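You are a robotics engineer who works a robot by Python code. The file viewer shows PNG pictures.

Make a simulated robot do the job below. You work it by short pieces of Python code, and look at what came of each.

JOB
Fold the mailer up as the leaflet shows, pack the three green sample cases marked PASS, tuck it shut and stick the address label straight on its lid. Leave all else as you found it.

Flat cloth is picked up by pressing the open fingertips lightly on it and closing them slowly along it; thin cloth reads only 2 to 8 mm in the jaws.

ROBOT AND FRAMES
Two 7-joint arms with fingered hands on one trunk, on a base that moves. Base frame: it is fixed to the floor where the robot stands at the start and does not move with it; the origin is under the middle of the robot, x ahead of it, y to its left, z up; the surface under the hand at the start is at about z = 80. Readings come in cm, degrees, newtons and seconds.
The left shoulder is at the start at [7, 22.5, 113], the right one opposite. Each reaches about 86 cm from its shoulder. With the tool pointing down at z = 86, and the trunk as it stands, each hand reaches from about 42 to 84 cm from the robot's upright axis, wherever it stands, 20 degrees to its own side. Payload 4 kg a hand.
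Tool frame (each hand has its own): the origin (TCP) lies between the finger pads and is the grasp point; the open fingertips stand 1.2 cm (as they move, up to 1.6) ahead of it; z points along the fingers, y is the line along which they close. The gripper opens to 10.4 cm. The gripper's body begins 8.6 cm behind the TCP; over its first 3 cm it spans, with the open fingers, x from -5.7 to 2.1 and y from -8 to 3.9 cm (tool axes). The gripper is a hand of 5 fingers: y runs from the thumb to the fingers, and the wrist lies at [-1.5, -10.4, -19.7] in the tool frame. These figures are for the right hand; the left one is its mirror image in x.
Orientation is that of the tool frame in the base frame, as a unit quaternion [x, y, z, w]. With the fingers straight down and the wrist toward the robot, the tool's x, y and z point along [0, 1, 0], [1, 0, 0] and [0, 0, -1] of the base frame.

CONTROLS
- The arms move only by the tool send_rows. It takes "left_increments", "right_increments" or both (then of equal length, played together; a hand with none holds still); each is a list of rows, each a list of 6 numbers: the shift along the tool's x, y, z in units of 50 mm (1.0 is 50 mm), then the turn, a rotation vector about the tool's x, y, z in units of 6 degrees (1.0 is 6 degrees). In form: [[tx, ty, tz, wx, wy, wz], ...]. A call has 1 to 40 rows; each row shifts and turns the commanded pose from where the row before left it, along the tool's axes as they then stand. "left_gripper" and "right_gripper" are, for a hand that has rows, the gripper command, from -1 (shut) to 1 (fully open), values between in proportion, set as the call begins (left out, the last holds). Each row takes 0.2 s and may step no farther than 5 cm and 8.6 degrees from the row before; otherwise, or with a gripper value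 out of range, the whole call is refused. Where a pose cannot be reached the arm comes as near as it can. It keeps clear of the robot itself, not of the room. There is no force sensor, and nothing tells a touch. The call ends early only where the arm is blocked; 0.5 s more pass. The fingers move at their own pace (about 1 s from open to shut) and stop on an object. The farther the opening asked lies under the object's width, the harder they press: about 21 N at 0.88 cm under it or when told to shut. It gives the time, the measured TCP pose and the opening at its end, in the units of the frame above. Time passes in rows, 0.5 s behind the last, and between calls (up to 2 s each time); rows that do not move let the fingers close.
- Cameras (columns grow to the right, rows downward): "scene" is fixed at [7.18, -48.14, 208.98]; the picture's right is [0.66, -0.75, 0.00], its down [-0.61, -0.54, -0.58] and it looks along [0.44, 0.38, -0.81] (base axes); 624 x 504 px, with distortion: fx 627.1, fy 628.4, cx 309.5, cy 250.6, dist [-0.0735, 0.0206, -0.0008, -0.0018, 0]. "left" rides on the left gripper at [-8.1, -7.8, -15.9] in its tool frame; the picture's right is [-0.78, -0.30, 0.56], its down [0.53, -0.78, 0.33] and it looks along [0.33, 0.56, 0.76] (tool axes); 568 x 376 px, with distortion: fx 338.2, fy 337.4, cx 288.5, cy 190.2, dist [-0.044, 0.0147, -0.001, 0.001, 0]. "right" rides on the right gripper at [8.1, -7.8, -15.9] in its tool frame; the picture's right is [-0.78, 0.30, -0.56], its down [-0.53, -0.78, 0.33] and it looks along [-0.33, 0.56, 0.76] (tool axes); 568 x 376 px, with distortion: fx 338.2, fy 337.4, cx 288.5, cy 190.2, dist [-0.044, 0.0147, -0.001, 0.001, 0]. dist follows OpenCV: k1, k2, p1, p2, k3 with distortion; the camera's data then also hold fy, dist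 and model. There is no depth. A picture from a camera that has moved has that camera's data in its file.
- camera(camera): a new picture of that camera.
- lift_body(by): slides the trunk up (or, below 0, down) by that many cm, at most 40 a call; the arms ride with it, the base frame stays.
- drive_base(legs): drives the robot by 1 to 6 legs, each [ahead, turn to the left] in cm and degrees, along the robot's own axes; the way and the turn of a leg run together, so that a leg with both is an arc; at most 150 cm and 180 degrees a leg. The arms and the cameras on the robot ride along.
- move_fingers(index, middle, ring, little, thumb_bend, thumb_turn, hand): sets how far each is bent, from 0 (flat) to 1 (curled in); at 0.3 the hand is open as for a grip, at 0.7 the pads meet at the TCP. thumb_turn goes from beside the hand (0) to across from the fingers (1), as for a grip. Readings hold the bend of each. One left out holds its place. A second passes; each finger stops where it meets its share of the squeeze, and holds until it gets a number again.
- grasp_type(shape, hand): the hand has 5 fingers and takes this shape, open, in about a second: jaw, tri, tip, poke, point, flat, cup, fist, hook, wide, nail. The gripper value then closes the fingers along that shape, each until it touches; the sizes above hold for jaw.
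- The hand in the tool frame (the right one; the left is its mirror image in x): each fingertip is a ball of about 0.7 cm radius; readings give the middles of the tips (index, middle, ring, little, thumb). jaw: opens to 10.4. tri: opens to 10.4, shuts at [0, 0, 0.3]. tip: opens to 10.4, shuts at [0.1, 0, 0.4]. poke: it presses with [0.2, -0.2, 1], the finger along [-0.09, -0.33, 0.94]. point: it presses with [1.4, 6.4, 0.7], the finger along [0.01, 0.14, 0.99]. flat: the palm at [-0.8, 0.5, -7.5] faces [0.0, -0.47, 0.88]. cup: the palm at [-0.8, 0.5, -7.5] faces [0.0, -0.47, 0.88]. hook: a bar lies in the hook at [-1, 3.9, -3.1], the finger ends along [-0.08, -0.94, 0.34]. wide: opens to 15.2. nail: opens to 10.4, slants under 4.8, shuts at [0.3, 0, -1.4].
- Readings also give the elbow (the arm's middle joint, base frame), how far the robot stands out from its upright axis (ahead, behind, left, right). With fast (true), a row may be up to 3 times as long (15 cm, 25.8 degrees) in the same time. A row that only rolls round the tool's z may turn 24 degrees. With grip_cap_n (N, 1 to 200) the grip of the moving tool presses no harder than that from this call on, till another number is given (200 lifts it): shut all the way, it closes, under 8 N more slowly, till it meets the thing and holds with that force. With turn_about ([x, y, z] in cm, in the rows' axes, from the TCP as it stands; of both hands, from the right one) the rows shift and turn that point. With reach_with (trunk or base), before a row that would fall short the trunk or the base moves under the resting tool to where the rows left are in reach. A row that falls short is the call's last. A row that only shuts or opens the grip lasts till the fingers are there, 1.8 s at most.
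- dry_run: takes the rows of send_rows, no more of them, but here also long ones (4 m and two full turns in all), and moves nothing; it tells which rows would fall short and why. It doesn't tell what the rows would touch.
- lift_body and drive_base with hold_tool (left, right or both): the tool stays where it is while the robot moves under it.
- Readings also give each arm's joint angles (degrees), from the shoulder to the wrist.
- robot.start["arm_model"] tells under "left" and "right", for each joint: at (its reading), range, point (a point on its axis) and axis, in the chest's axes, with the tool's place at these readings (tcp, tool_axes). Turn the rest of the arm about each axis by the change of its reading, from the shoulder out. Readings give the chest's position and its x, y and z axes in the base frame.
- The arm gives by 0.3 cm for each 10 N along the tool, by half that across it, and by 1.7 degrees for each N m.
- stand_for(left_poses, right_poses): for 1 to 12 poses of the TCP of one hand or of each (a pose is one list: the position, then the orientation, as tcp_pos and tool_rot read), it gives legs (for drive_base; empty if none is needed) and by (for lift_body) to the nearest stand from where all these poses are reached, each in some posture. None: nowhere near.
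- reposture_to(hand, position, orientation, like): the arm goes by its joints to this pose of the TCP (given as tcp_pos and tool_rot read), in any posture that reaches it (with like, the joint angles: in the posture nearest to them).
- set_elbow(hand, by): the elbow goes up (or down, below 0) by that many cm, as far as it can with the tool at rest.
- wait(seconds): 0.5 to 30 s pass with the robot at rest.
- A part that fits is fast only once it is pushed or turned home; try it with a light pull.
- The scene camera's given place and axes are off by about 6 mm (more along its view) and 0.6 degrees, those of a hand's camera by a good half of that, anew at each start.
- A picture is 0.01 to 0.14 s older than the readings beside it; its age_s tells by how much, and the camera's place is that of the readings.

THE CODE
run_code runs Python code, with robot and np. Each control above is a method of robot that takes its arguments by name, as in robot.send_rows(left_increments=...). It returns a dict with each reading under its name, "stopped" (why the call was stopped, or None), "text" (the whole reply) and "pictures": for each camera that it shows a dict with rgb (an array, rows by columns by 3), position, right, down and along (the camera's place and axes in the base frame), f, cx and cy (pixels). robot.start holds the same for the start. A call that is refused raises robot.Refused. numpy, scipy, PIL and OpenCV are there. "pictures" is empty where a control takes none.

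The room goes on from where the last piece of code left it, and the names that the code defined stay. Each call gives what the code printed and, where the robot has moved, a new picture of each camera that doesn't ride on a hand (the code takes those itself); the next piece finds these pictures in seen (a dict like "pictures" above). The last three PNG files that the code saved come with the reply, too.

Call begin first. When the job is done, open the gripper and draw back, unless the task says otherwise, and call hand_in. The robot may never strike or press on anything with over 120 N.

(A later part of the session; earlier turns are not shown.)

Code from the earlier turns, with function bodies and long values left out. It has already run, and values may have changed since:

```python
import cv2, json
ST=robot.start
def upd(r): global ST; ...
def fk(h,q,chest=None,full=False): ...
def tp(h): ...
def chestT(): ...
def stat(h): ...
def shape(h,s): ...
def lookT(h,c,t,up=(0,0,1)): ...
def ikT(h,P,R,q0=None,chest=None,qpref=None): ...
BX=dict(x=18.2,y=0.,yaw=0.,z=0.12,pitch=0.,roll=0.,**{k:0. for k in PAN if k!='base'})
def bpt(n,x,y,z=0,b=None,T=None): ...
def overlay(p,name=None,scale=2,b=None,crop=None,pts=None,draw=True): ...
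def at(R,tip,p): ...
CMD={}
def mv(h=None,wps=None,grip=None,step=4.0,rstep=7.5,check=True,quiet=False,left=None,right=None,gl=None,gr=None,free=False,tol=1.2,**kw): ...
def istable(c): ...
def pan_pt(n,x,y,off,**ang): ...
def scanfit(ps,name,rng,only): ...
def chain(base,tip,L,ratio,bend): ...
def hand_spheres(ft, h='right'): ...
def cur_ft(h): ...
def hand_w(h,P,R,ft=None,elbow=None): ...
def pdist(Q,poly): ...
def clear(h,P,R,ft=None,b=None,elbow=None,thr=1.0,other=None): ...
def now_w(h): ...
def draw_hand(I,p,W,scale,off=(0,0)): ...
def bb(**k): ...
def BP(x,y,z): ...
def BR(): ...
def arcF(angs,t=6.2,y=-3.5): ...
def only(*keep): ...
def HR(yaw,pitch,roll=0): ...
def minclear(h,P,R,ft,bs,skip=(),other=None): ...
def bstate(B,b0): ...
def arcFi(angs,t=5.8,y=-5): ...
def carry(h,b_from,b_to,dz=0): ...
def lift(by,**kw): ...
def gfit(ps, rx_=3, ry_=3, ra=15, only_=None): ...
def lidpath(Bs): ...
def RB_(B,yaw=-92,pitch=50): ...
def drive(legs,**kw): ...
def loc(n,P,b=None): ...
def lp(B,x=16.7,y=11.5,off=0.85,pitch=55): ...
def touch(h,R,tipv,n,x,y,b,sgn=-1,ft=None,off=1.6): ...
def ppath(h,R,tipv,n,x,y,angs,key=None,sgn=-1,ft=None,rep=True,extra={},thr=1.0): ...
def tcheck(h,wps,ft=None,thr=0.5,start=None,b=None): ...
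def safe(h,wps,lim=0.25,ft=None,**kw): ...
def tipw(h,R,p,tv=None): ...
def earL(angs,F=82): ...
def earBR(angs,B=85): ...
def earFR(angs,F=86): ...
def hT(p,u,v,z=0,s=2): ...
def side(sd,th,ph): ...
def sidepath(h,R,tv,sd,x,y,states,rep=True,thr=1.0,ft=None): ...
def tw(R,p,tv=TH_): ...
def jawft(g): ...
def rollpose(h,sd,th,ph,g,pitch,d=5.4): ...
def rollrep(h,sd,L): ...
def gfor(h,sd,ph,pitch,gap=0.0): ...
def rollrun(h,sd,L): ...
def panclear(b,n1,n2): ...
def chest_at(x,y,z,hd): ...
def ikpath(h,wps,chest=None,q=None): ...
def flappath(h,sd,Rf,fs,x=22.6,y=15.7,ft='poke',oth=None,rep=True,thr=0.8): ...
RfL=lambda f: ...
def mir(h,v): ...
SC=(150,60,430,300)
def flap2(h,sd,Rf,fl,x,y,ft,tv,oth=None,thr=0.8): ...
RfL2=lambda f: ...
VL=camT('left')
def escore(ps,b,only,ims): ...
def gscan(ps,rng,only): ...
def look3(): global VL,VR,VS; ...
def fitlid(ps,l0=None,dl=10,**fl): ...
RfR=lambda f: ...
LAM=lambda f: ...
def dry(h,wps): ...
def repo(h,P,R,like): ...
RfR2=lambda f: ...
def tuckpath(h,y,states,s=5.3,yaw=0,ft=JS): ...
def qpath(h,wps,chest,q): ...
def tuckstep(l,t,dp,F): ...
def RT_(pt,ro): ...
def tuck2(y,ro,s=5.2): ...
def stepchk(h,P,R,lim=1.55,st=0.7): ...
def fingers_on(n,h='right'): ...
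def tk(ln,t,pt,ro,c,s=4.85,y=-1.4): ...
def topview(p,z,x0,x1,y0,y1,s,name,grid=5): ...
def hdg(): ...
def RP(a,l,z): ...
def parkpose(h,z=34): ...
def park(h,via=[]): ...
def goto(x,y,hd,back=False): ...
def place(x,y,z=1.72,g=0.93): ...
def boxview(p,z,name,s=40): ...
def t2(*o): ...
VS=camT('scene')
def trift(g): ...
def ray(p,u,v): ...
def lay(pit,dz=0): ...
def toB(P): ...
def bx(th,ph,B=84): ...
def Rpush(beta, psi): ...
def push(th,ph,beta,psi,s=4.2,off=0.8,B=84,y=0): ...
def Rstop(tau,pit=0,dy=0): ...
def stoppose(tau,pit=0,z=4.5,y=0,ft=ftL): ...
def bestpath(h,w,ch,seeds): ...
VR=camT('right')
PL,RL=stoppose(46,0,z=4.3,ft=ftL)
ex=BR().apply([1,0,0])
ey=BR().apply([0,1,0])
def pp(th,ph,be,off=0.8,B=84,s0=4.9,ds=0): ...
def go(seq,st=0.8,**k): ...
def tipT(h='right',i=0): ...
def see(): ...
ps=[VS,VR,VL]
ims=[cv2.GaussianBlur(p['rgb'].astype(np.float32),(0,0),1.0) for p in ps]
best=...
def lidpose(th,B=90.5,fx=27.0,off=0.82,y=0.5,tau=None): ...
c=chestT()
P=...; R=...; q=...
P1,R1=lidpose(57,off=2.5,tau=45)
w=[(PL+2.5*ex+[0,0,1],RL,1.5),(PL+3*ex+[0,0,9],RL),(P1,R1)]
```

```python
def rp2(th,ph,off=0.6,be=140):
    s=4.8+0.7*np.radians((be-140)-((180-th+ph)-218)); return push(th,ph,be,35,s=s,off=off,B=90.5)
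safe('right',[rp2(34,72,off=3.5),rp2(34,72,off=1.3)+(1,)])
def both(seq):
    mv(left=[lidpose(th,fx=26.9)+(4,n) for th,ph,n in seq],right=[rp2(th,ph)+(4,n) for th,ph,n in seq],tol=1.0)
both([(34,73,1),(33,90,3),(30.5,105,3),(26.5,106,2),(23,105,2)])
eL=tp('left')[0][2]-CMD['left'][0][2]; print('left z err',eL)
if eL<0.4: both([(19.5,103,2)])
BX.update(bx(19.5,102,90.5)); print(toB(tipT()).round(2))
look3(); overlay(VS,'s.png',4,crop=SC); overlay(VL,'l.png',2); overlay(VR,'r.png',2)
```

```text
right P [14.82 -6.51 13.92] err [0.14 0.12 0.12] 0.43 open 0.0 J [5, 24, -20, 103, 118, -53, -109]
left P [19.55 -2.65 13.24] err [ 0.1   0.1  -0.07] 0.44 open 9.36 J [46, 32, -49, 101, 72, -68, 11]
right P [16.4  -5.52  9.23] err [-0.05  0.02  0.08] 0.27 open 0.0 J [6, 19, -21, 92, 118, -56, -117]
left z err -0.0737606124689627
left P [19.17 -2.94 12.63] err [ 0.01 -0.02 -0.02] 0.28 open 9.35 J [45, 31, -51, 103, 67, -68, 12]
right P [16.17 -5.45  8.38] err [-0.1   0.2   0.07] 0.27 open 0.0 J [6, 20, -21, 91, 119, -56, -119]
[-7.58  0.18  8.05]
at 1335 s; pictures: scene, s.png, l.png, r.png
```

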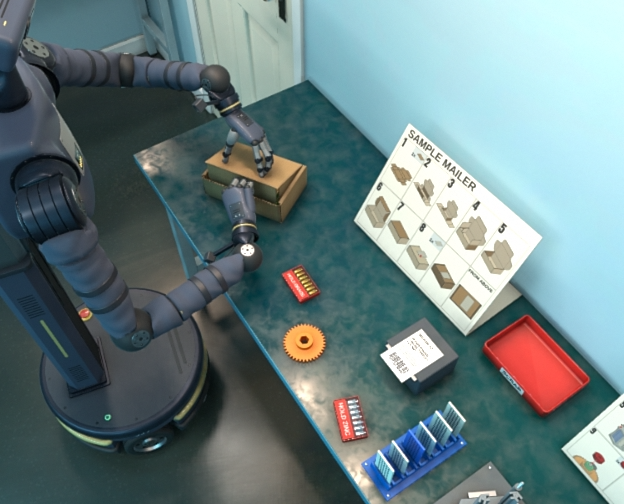

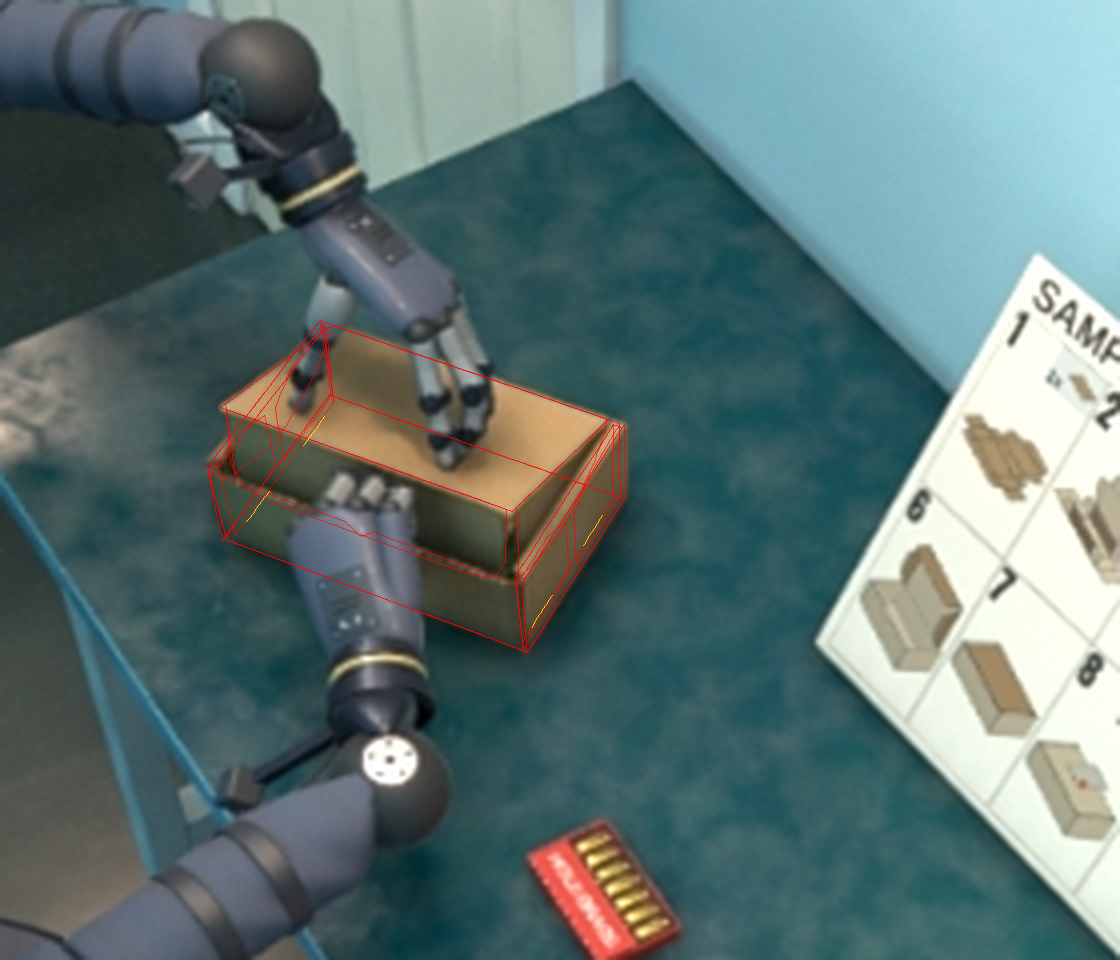

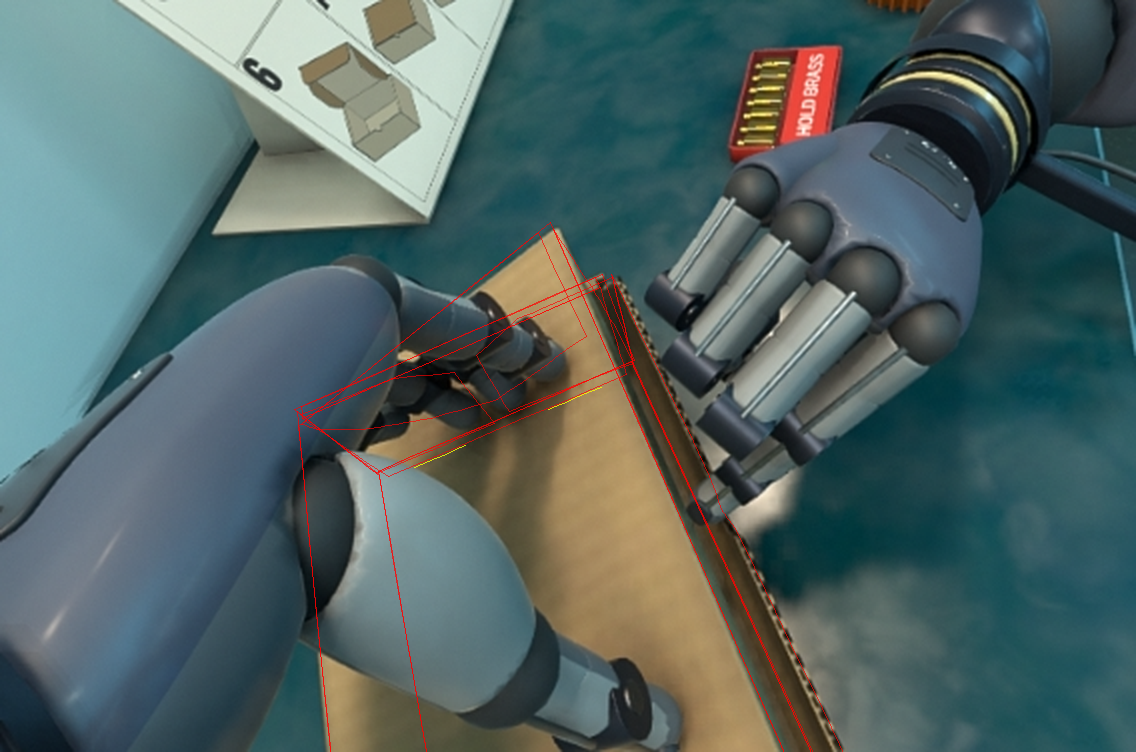

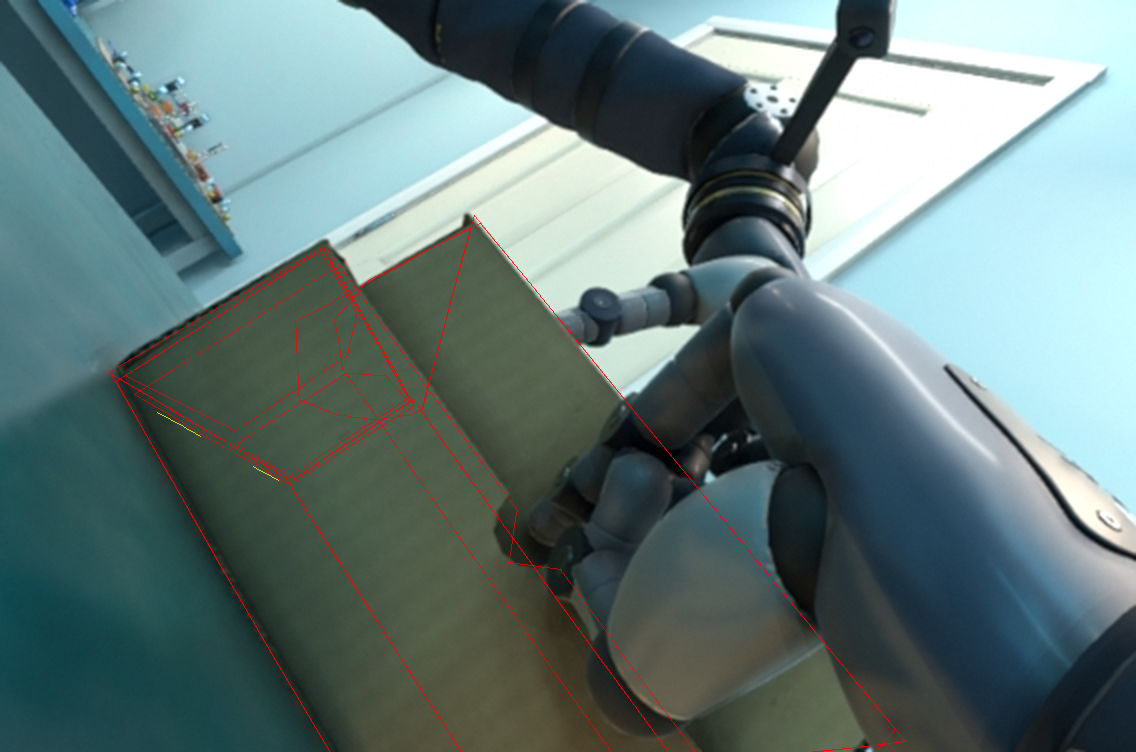

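```python
P,R=CMD['right']
mv(right=[(P-1.5*ex+[0,0,0.7],R,4,2),(P-6*ex+[0,0,3],R,4,4)],left=[lidpose(18.5,fx=26.9)+(4,2),lidpose(11,fx=26.9)+(4,4)],tol=1.0)
for th in (6,2.5):
    mv('left',[lidpose(th,fx=26.9)+(0.4,)],tol=1.0)
    if tp('left')[0][2]-CMD['left'][0][2]>0.5: break
BX.update(bx(th,91,90.5)); print(cur_ft('left'))
look3(); overlay(VS,'s.png',4,crop=SC); overlay(VL,'l.png',2); overlay(VR,'r.png',2)
```

```text
left P [18.62 -3.32 11.18] err [ 0.   -0.06  0.21] 0.38 open 9.29 J [46, 31, -56, 107, 56, -67, 16]
right P [11.22 -8.67 11.34] err [0.05 0.15 0.03] 0.26 open 0.0 J [-2, 26, -16, 104, 121, -56, -115]
left P [18.42 -3.38  9.97] err [0.02 0.02 0.03] 0.32 open 9.28 J [45, 30, -58, 109, 50, -68, 18]
left P [18.21 -3.38  9.37] err [-0.08  0.08  0.16] 0.22 open 9.39 J [45, 30, -60, 110, 45, -69, 20]
[[ 0.51  5.43  0.38]
 [-1.16  5.42  0.36]
 [-2.7   5.45 -0.02]
 [-4.28  5.31 -1.75]
 [-0.04 -5.44  0.27]]
at 1338 s; pictures: scene, s.png, l.png, r.png
```

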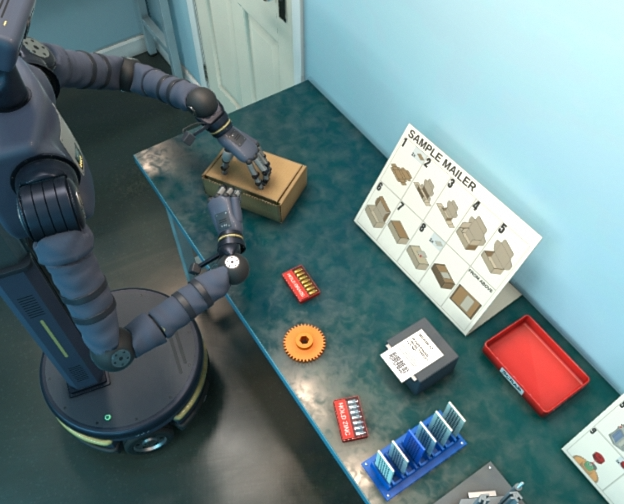

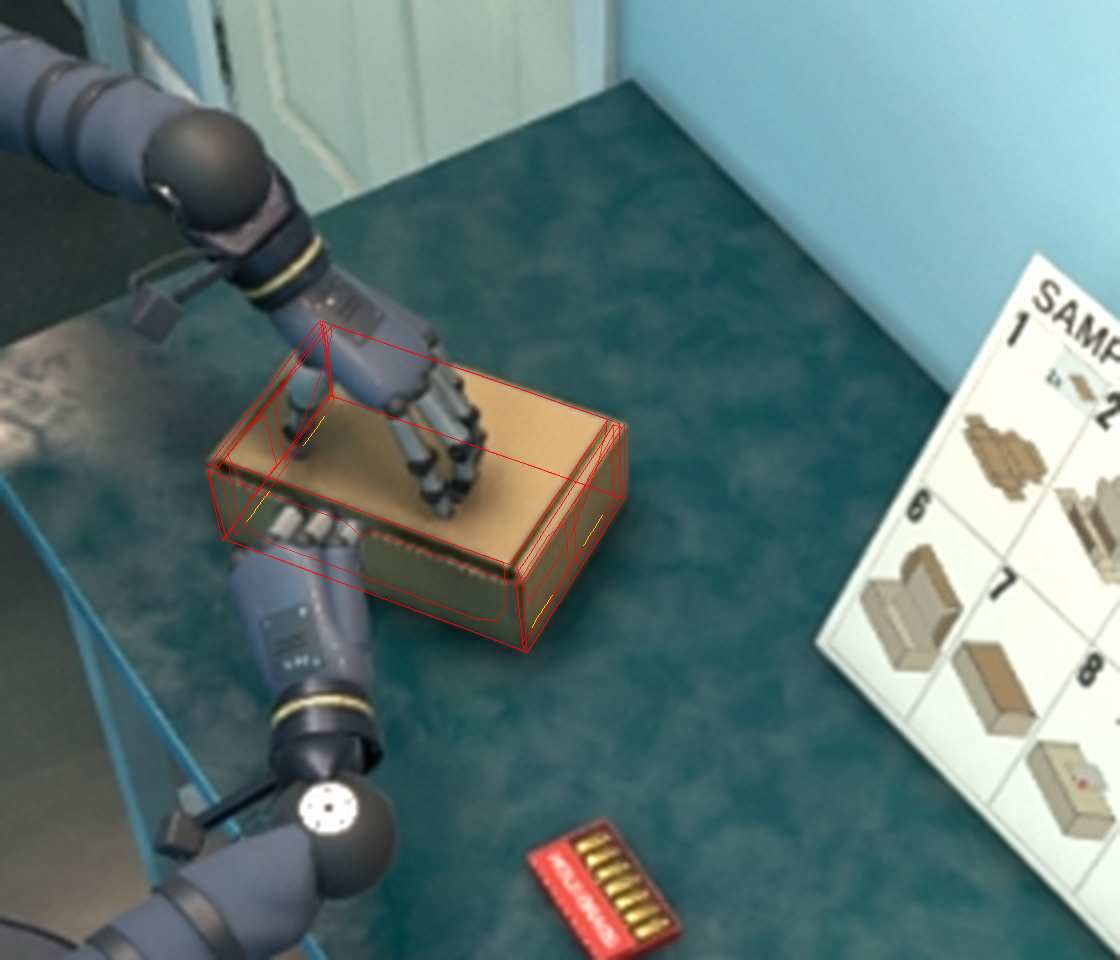

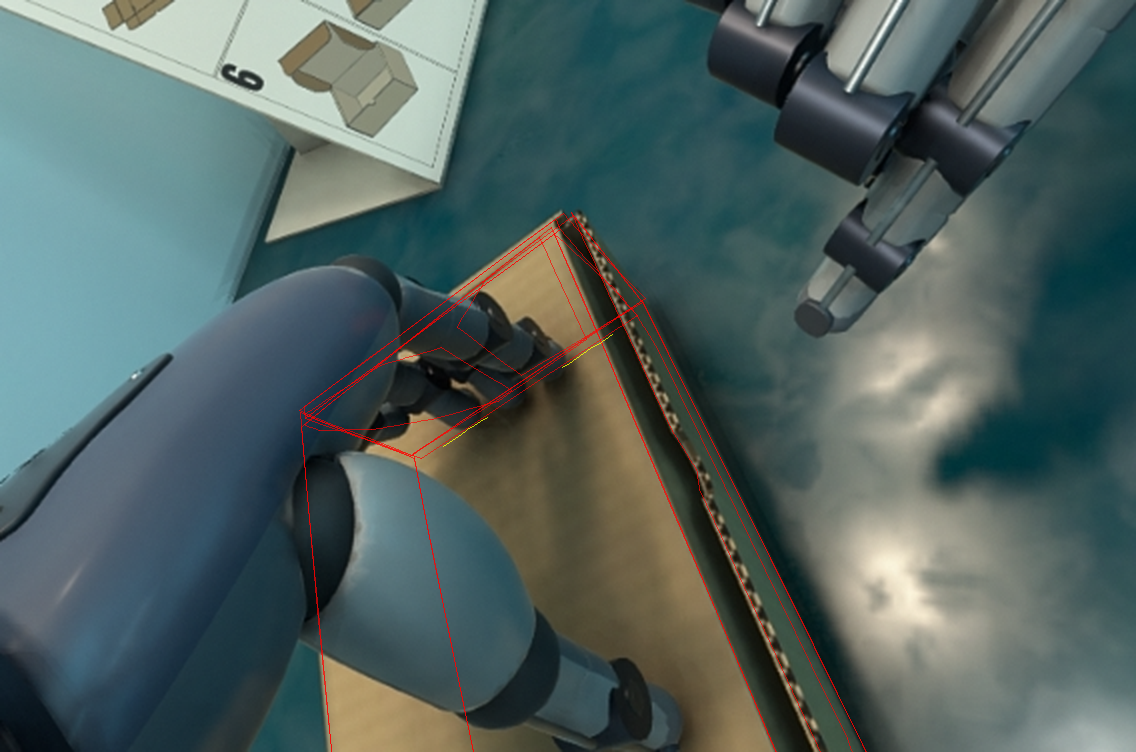

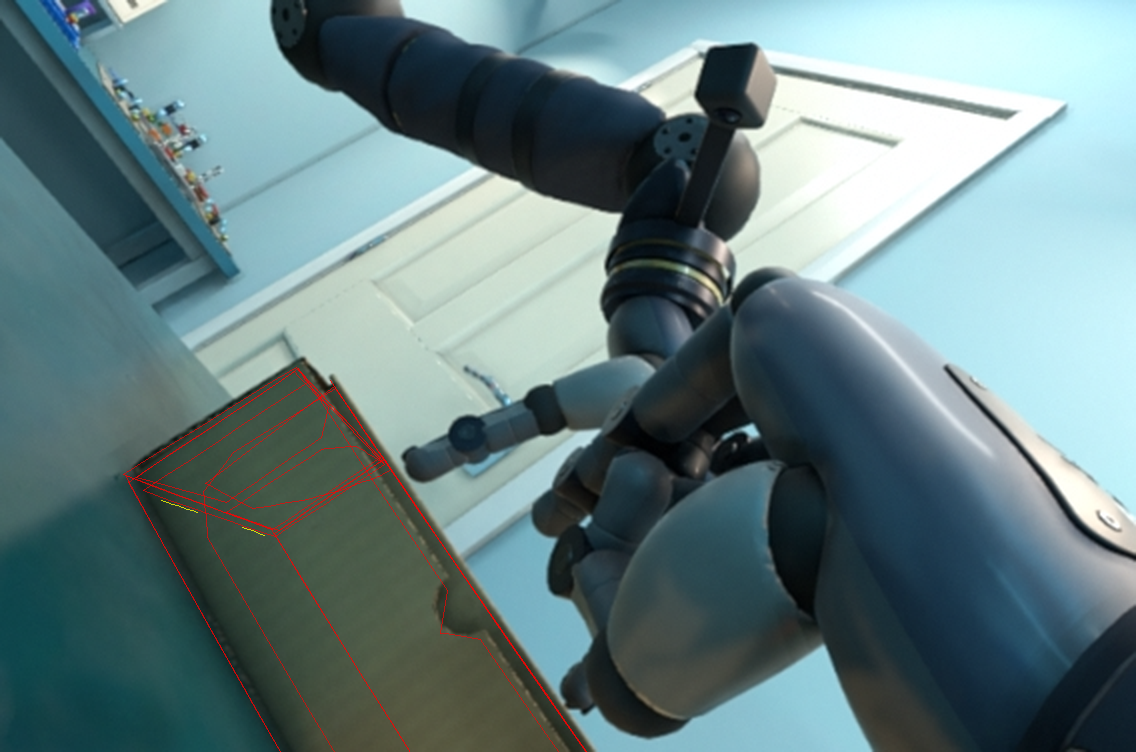

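```python
for th in (0.5,-1,-2.2):
    mv('left',[lidpose(th,fx=26.9,tau=0)+(0.3,)],tol=1.0)
    if tp('left')[0][2]-CMD['left'][0][2]>0.35: break
upd(robot.wait(seconds=30)); stat('left')
BX.update(bx(-0.5,89,90.5))
look3(); overlay(VS,'s.png',4,crop=SC,draw=False); overlay(VL,'l.png',2,draw=False); overlay(VR,'r.png',2)
```

```text
left P [18.19 -3.51  8.69] err [-0.06 -0.02 -0.1 ] 0.26 open 9.27 J [45, 29, -61, 110, 42, -69, 20]
left P [18.29 -3.45  8.44] err [ 0.06  0.05 -0.03] 0.26 open 9.33 J [44, 29, -61, 110, 41, -69, 20]
left P [18.19 -3.57  8.45] err [-0.03 -0.06  0.24] 0.48 open 9.29 J [44, 29, -61, 110, 41, -69, 20]
left P [18.17 -3.58  8.45] open 9.34 bend [0.34, 0.34, 0.34, 0.34, 0.35, 0.98] J [44, 29, -61, 110, 41, -68, 20]
at 1370 s; pictures: scene, s.png, l.png, r.png
```

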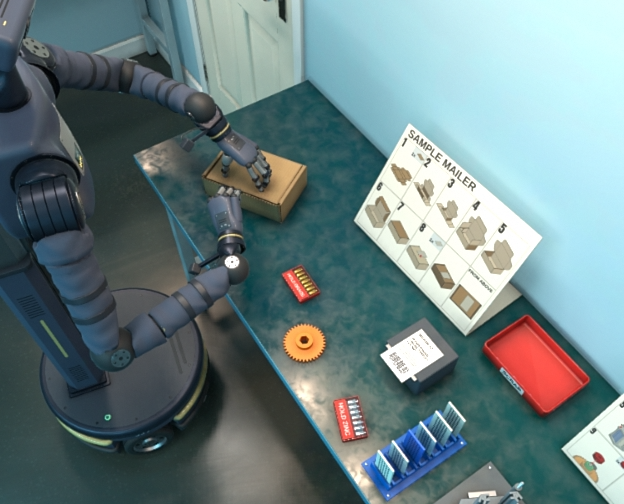

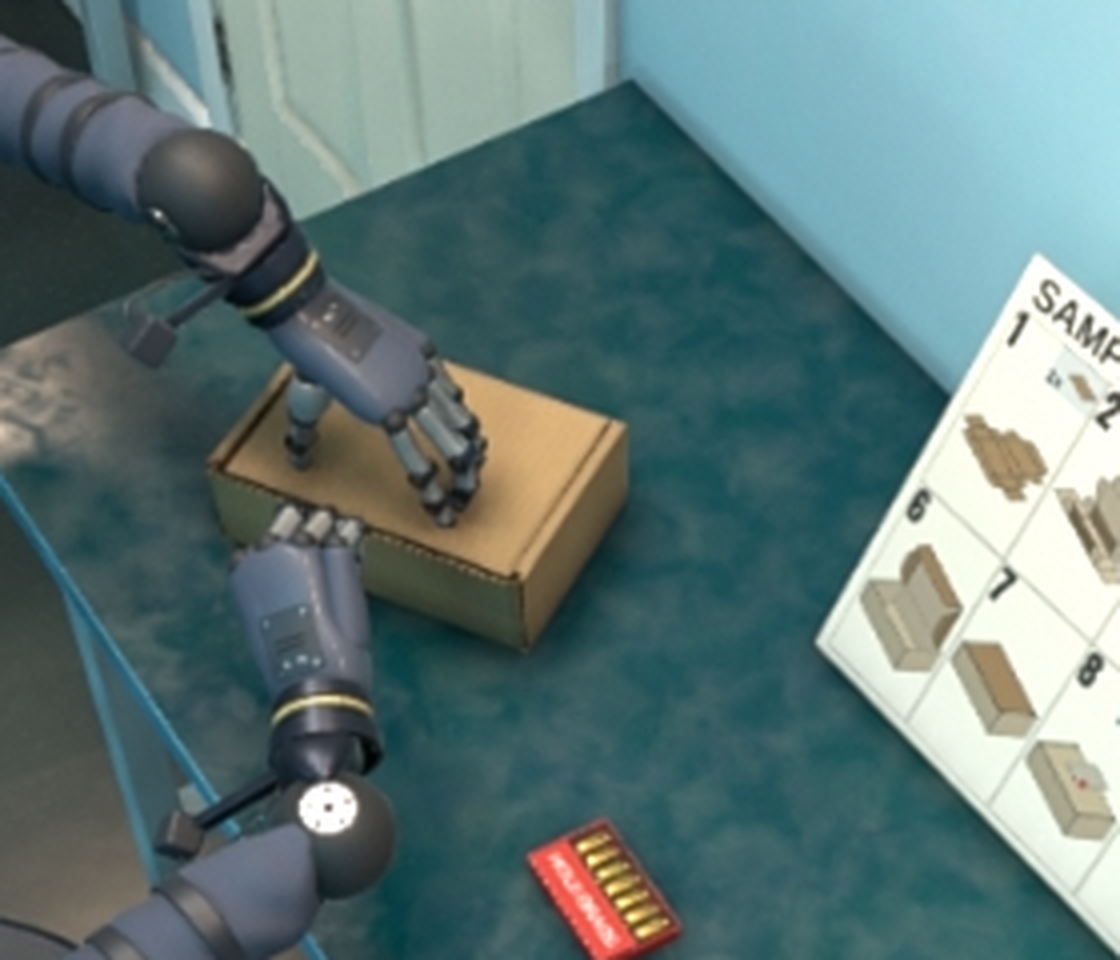

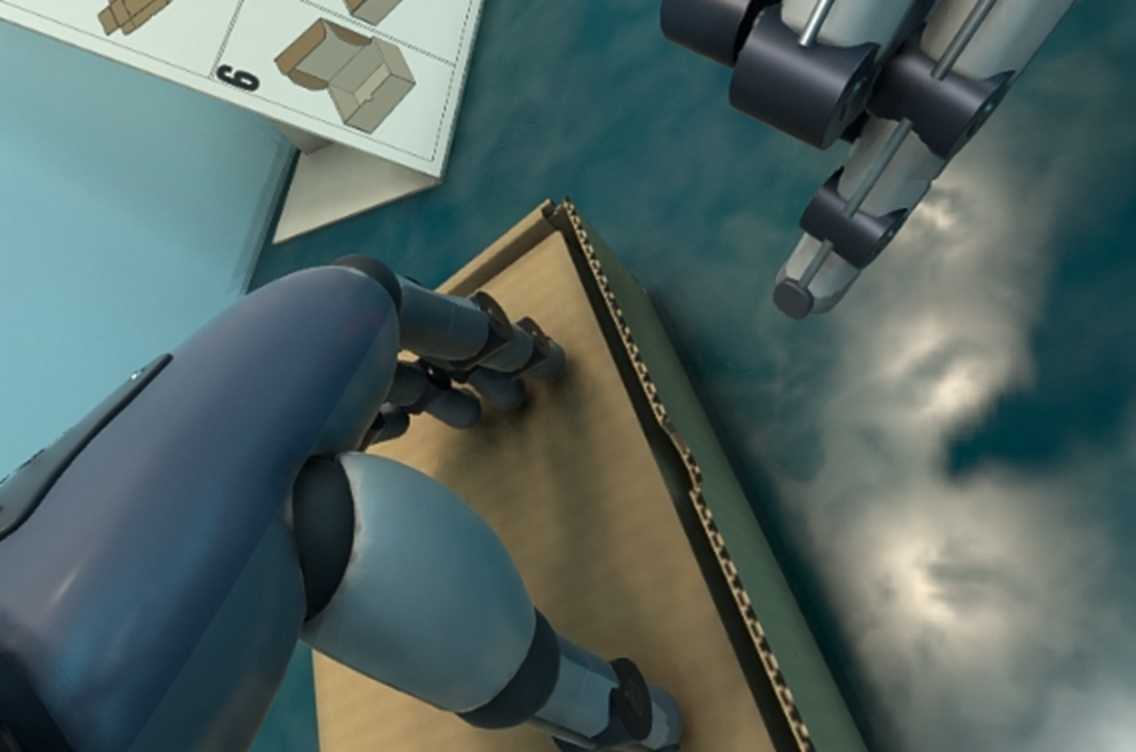

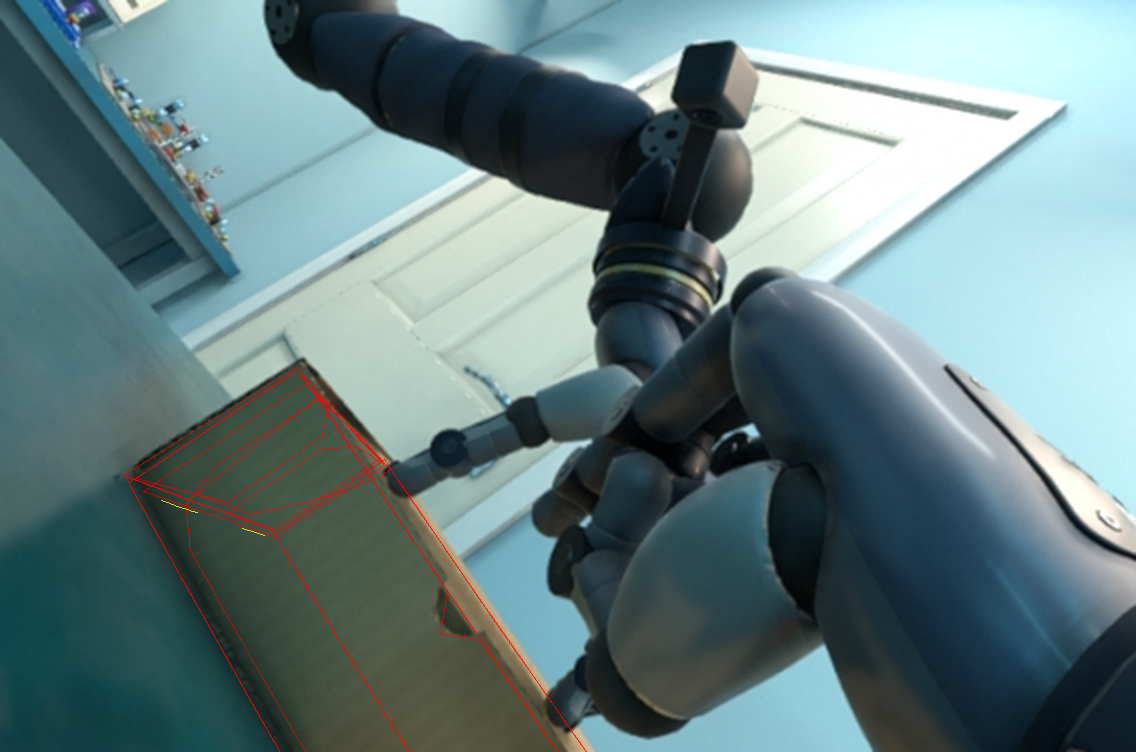

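```python
P,R=CMD['left']
mv('left',[(P+[0,0,0.6],R,0.15),(P+[0,0,1.8],R,0.3)])
upd(robot.wait(seconds=3))
look3(); overlay(VS,'s.png',4,crop=SC,draw=False); overlay(VL,'l.png',2,draw=False); overlay(VR,'r.png',2,draw=False)
```

```text
left P [18.18 -3.69 10.05] err [-0.04 -0.18  0.04] 0.17 open 9.29 J [46, 29, -60, 111, 42, -71, 21]
at 1375 s; pictures: scene, s.png, l.png, r.png
```

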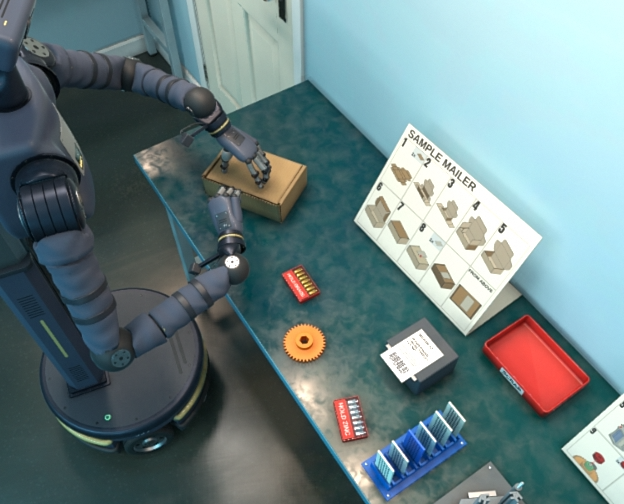

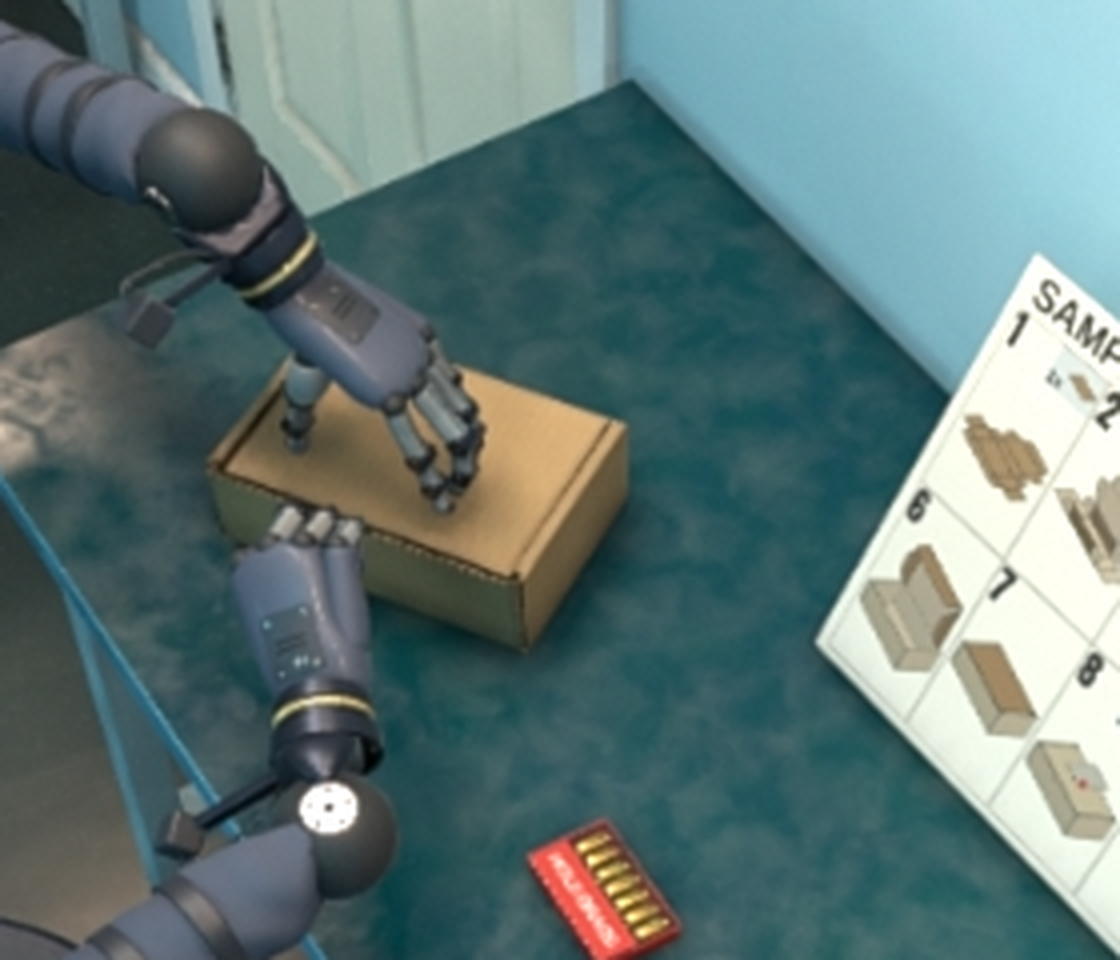

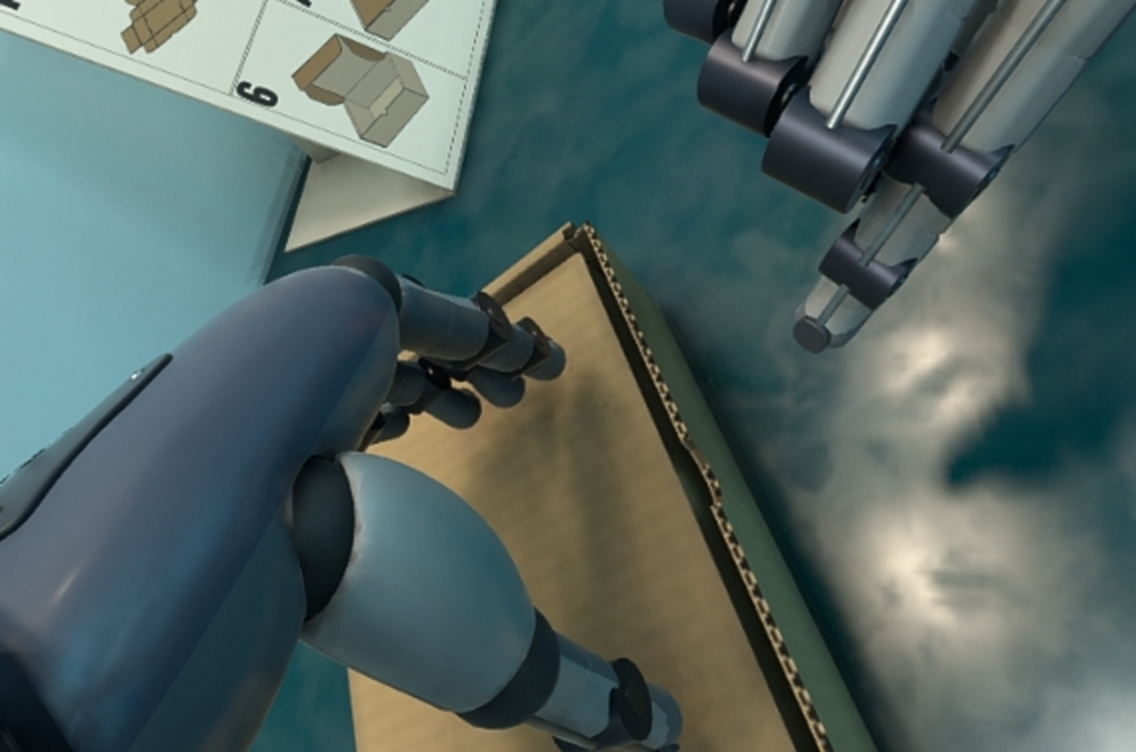

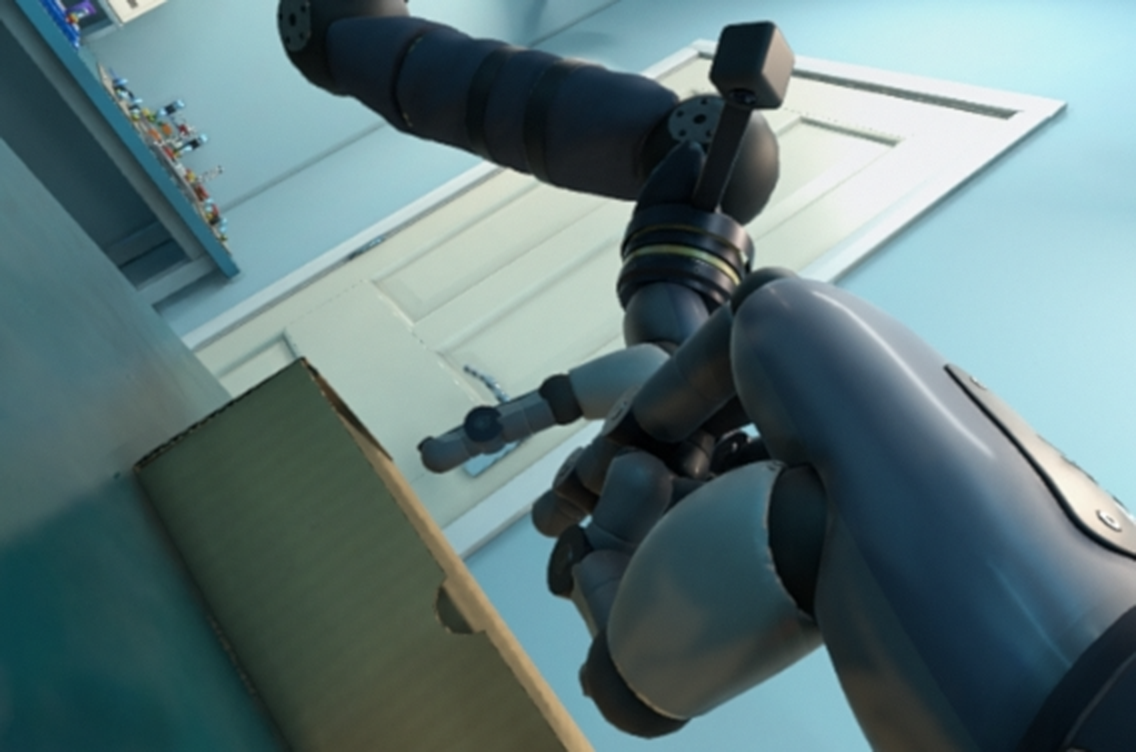

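```python
BX.update(bx(-1,89,90.5))
P,R=CMD['right']
park('right',via=[(P-6*ex-8*ey+[0,0,8],R)])
Pl,Rl=lookT('left',BP(-6,4,34),BP(1,-1,7),up=BR().apply([0.3,-1,0]))
w=[(CMD['left'][0]+[0,0,8],CMD['left'][1]),(Pl,Rl)]
print(Pl,tcheck('left',w,thr=2),dry('left',w))
safe('left',w)
look3(); overlay(VS,'s.png',4,crop=SC,draw=False); overlay(VL,'l.png',2,draw=False); boxview(VL,7.45,'b.png')
```

```text
right P [ 14.58 -28.58  34.16] err [-0.04  0.21  0.16] 0.2 open 0.0 J [22, 85, -15, 130, 78, -28, 14]
right P [ 14.66 -28.68  34.1 ] open 0.0 bend [0.71, 0.93, 0.95, 0.96, 1.0, 1.0] J [22, 85, -15, 129, 78, -27, 13]
[18.54695051  0.4778606  14.85875272] {} every row is in reach
left P [18.54  0.52 14.69] err [-0.01  0.04 -0.17] 0.27 open 9.29 J [46, 29, -48, 112, 50, -92, 60]
at 1381 s; pictures: scene, s.png, l.png, b.png
```

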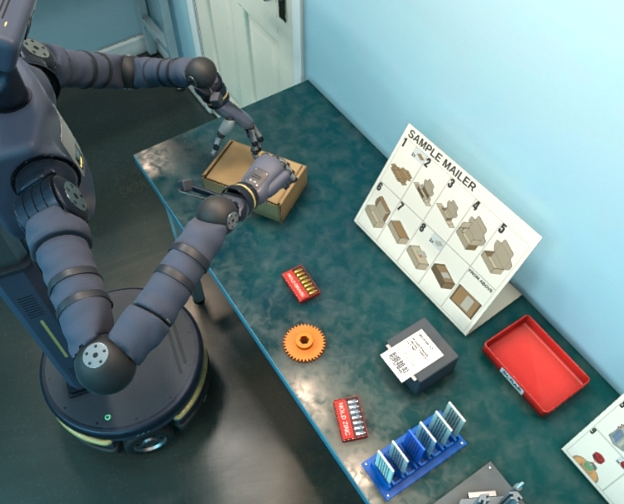

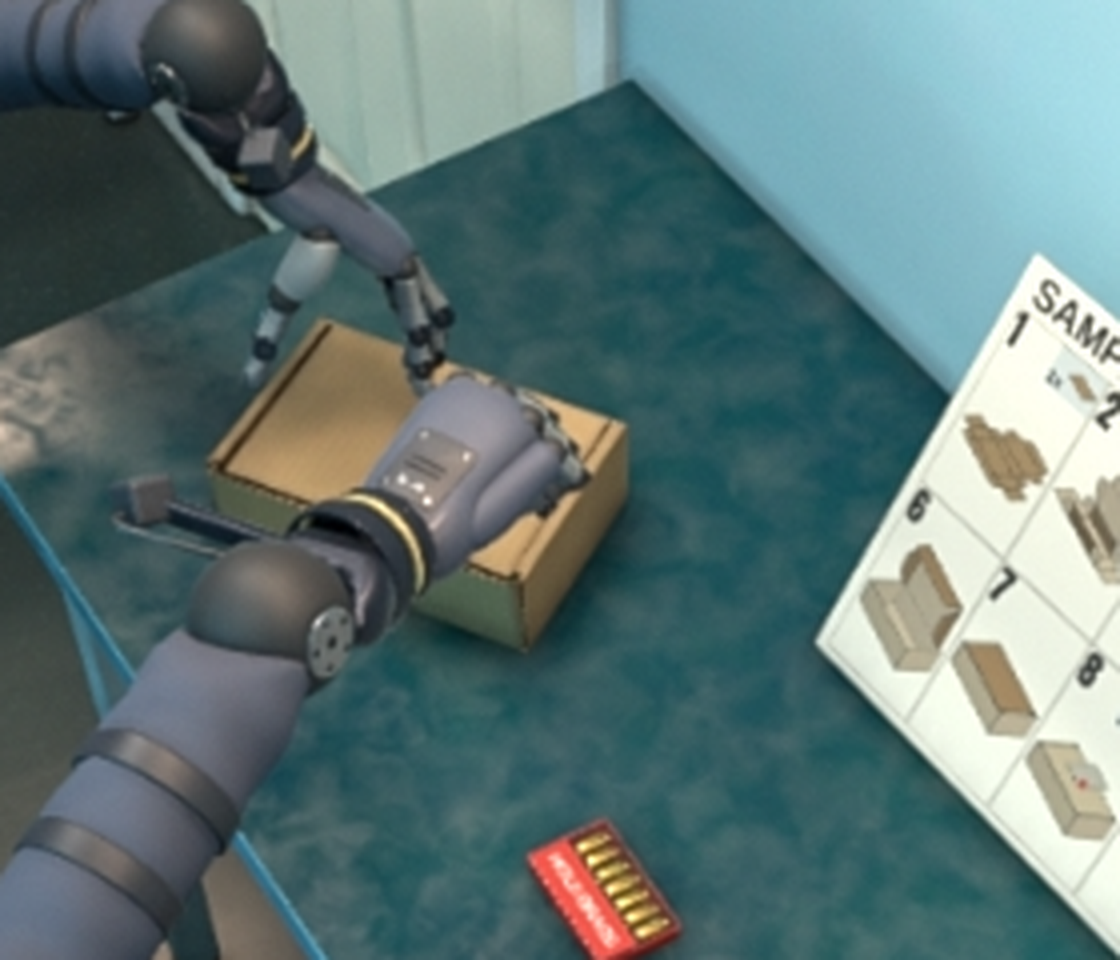

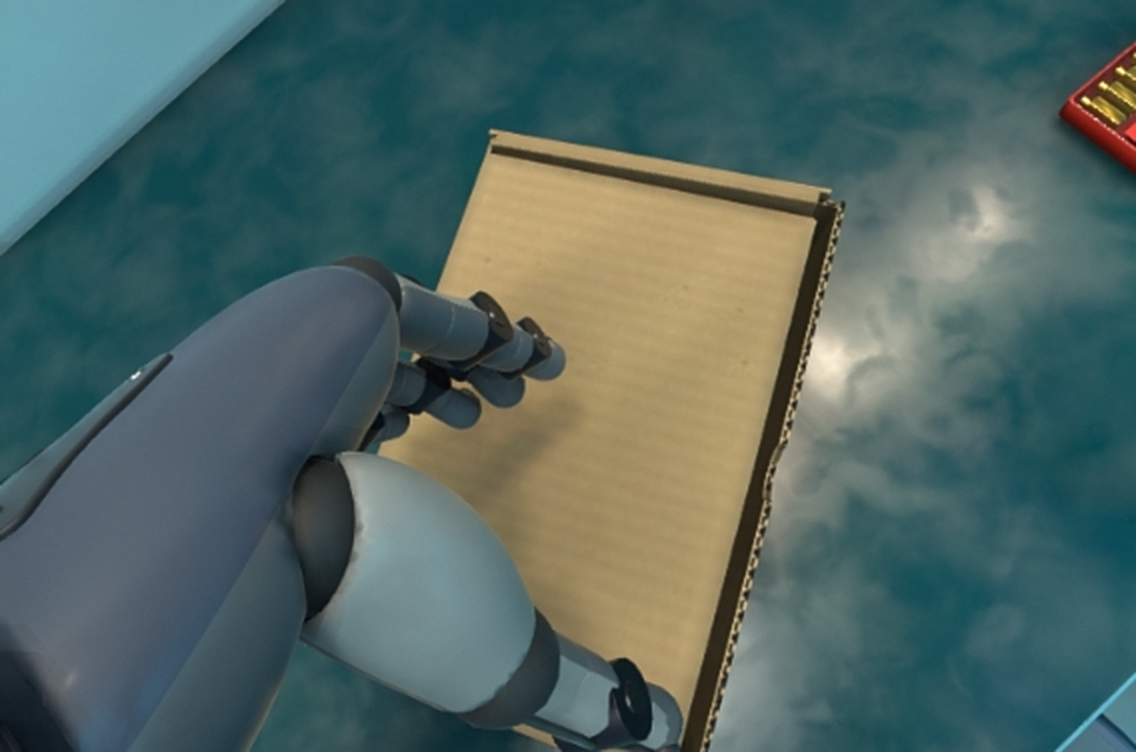

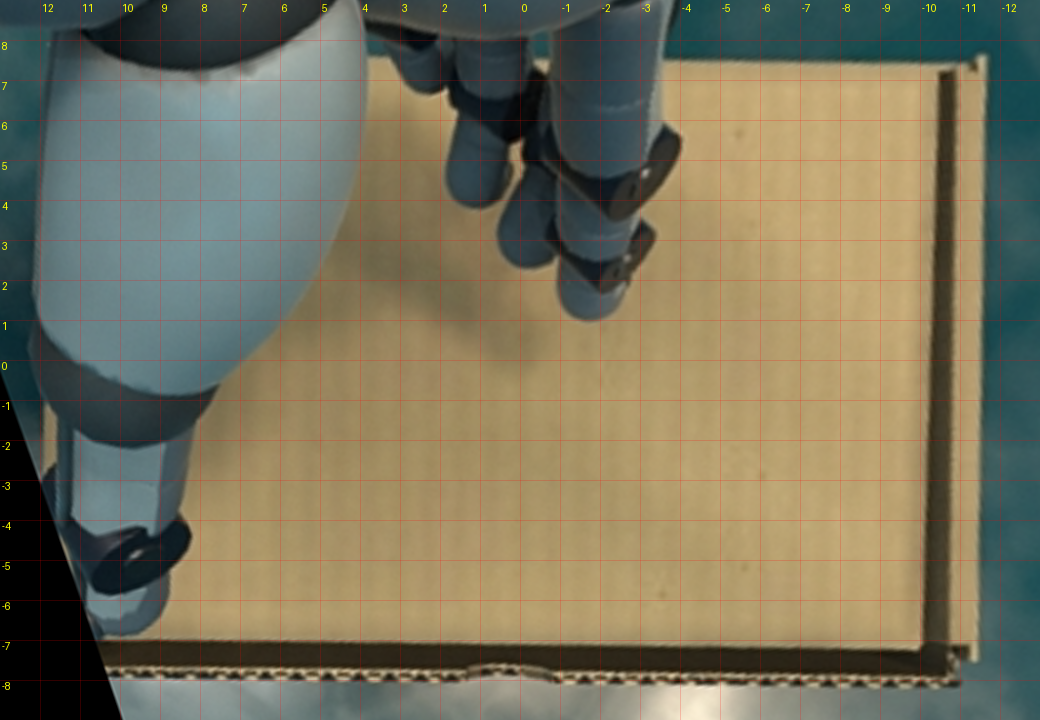

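```python
Pk,Rk=parkpose('left')
park('left',via=[(CMD['left'][0]+[0,4,8],CMD['left'][1])])
shape('right','jaw'); upd(robot.wait(seconds=1))
goto(-36,-48,0)
stat('right'); stat('left')
Pl,Rl=lookT('right',[8,-56,24],[23,-65,7],up=(0,0,1))
w=[(Pl+[-3,0,8],Rl),(Pl,Rl)]
print(Pl,Rl.as_matrix().round(2),tcheck('right',w,thr=3),dry('right',w))
```

```text
left P [24.38 18.27 33.98] err [ 0.02  0.03 -0.02] 0.26 open 9.29 J [14, 70, 1, 129, 76, -42, 7]
[[0.0, -85.5], [53.1, 0.0], [0.0, 97.0]]
chest [-37.6 -48.2  42.2] -2.4
right P [ 11.44 -74.26  34.02] open 10.06 bend [0.33, 0.3, 0.3, 0.31, 0.32, 0.97] J [22, 85, -15, 129, 78, -27, 13]
left P [ 13.51 -26.13  33.84] open 9.29 bend [0.34, 0.34, 0.34, 0.34, 0.35, 0.98] J [13, 70, 1, 129, 76, -42, 7]
[ 17.90926672 -61.78195714   8.02159881] [[ 0.51  0.65  0.56]
 [ 0.6  -0.74  0.32]
 [ 0.62  0.17 -0.77]] {'rngT/label': (-0.7, 1, 0.9), 'litT/label': (-0.7, 1, 1.0), 'midT/label': (-0.7, 1, 1.0), 'midT/disp': (-0.7, 1, 1.0), 'rng/label': (-0.61, 1, 1.0), 'idxT/label': (-0.31, 1, 1.0), 'lit/label': (-0.28, 1, 1.0), 'mid/label': (0.07, 1, 1.0), 'idxT/disp': (0.09, 1, 1.0), 'rngT/disp': (0.18, 1, 1.0), 'mid/disp': (0.49, 1, 1.0), 'idx/label': (0.95, 1, 1.0), 'rng/disp': (0.98, 1, 1.0), 'idx/disp': (1.35, 1, 1.0), 'litT/disp': (2.18, 1, 1.0)} every row is in reach
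at 1397 s; pictures: scene
```

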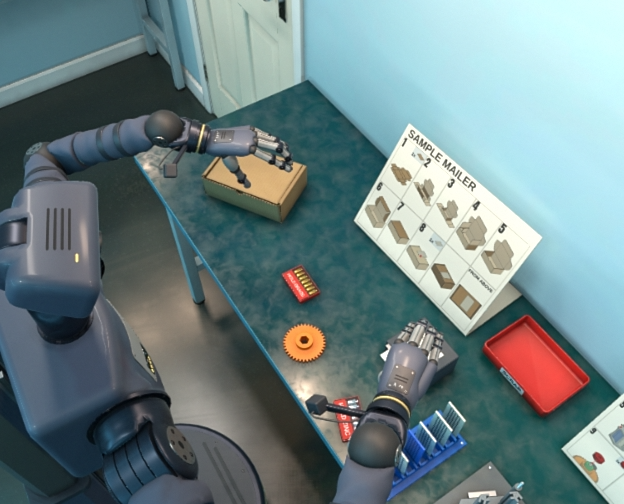

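```python
wR=[([10,-72,24],HR(0,25)),([14,-71,17],HR(0,15))]
wL=[([12,-40,22],HR(-60,35)),([13,-50,14],HR(-70,45))]
print(tcheck('right',wR,thr=3),dry('right',wR)); print(tcheck('left',wL,thr=3),dry('left',wL))
safe('right',wR); safe('left',wL)
look3(); overlay(VL,'l.png',2,draw=False); overlay(VR,'r.png',2,draw=False)
topview(VR,7.7,14,36,-76,-56,40,'t.png',grid=2)
```

```text
{} every row is in reach
{} every row is in reach
right P [ 14.06 -71.18  16.91] err [ 0.06 -0.18 -0.09] 0.44 open 10.06 J [28, 46, -35, 128, 19, -79, 49]
left P [ 12.84 -50.27  14.12] err [-0.16 -0.27  0.12] 0.16 open 9.29 J [21, 31, -35, 104, 95, -35, -56]
at 1401 s; pictures: scene, l.png, r.png, t.png
```

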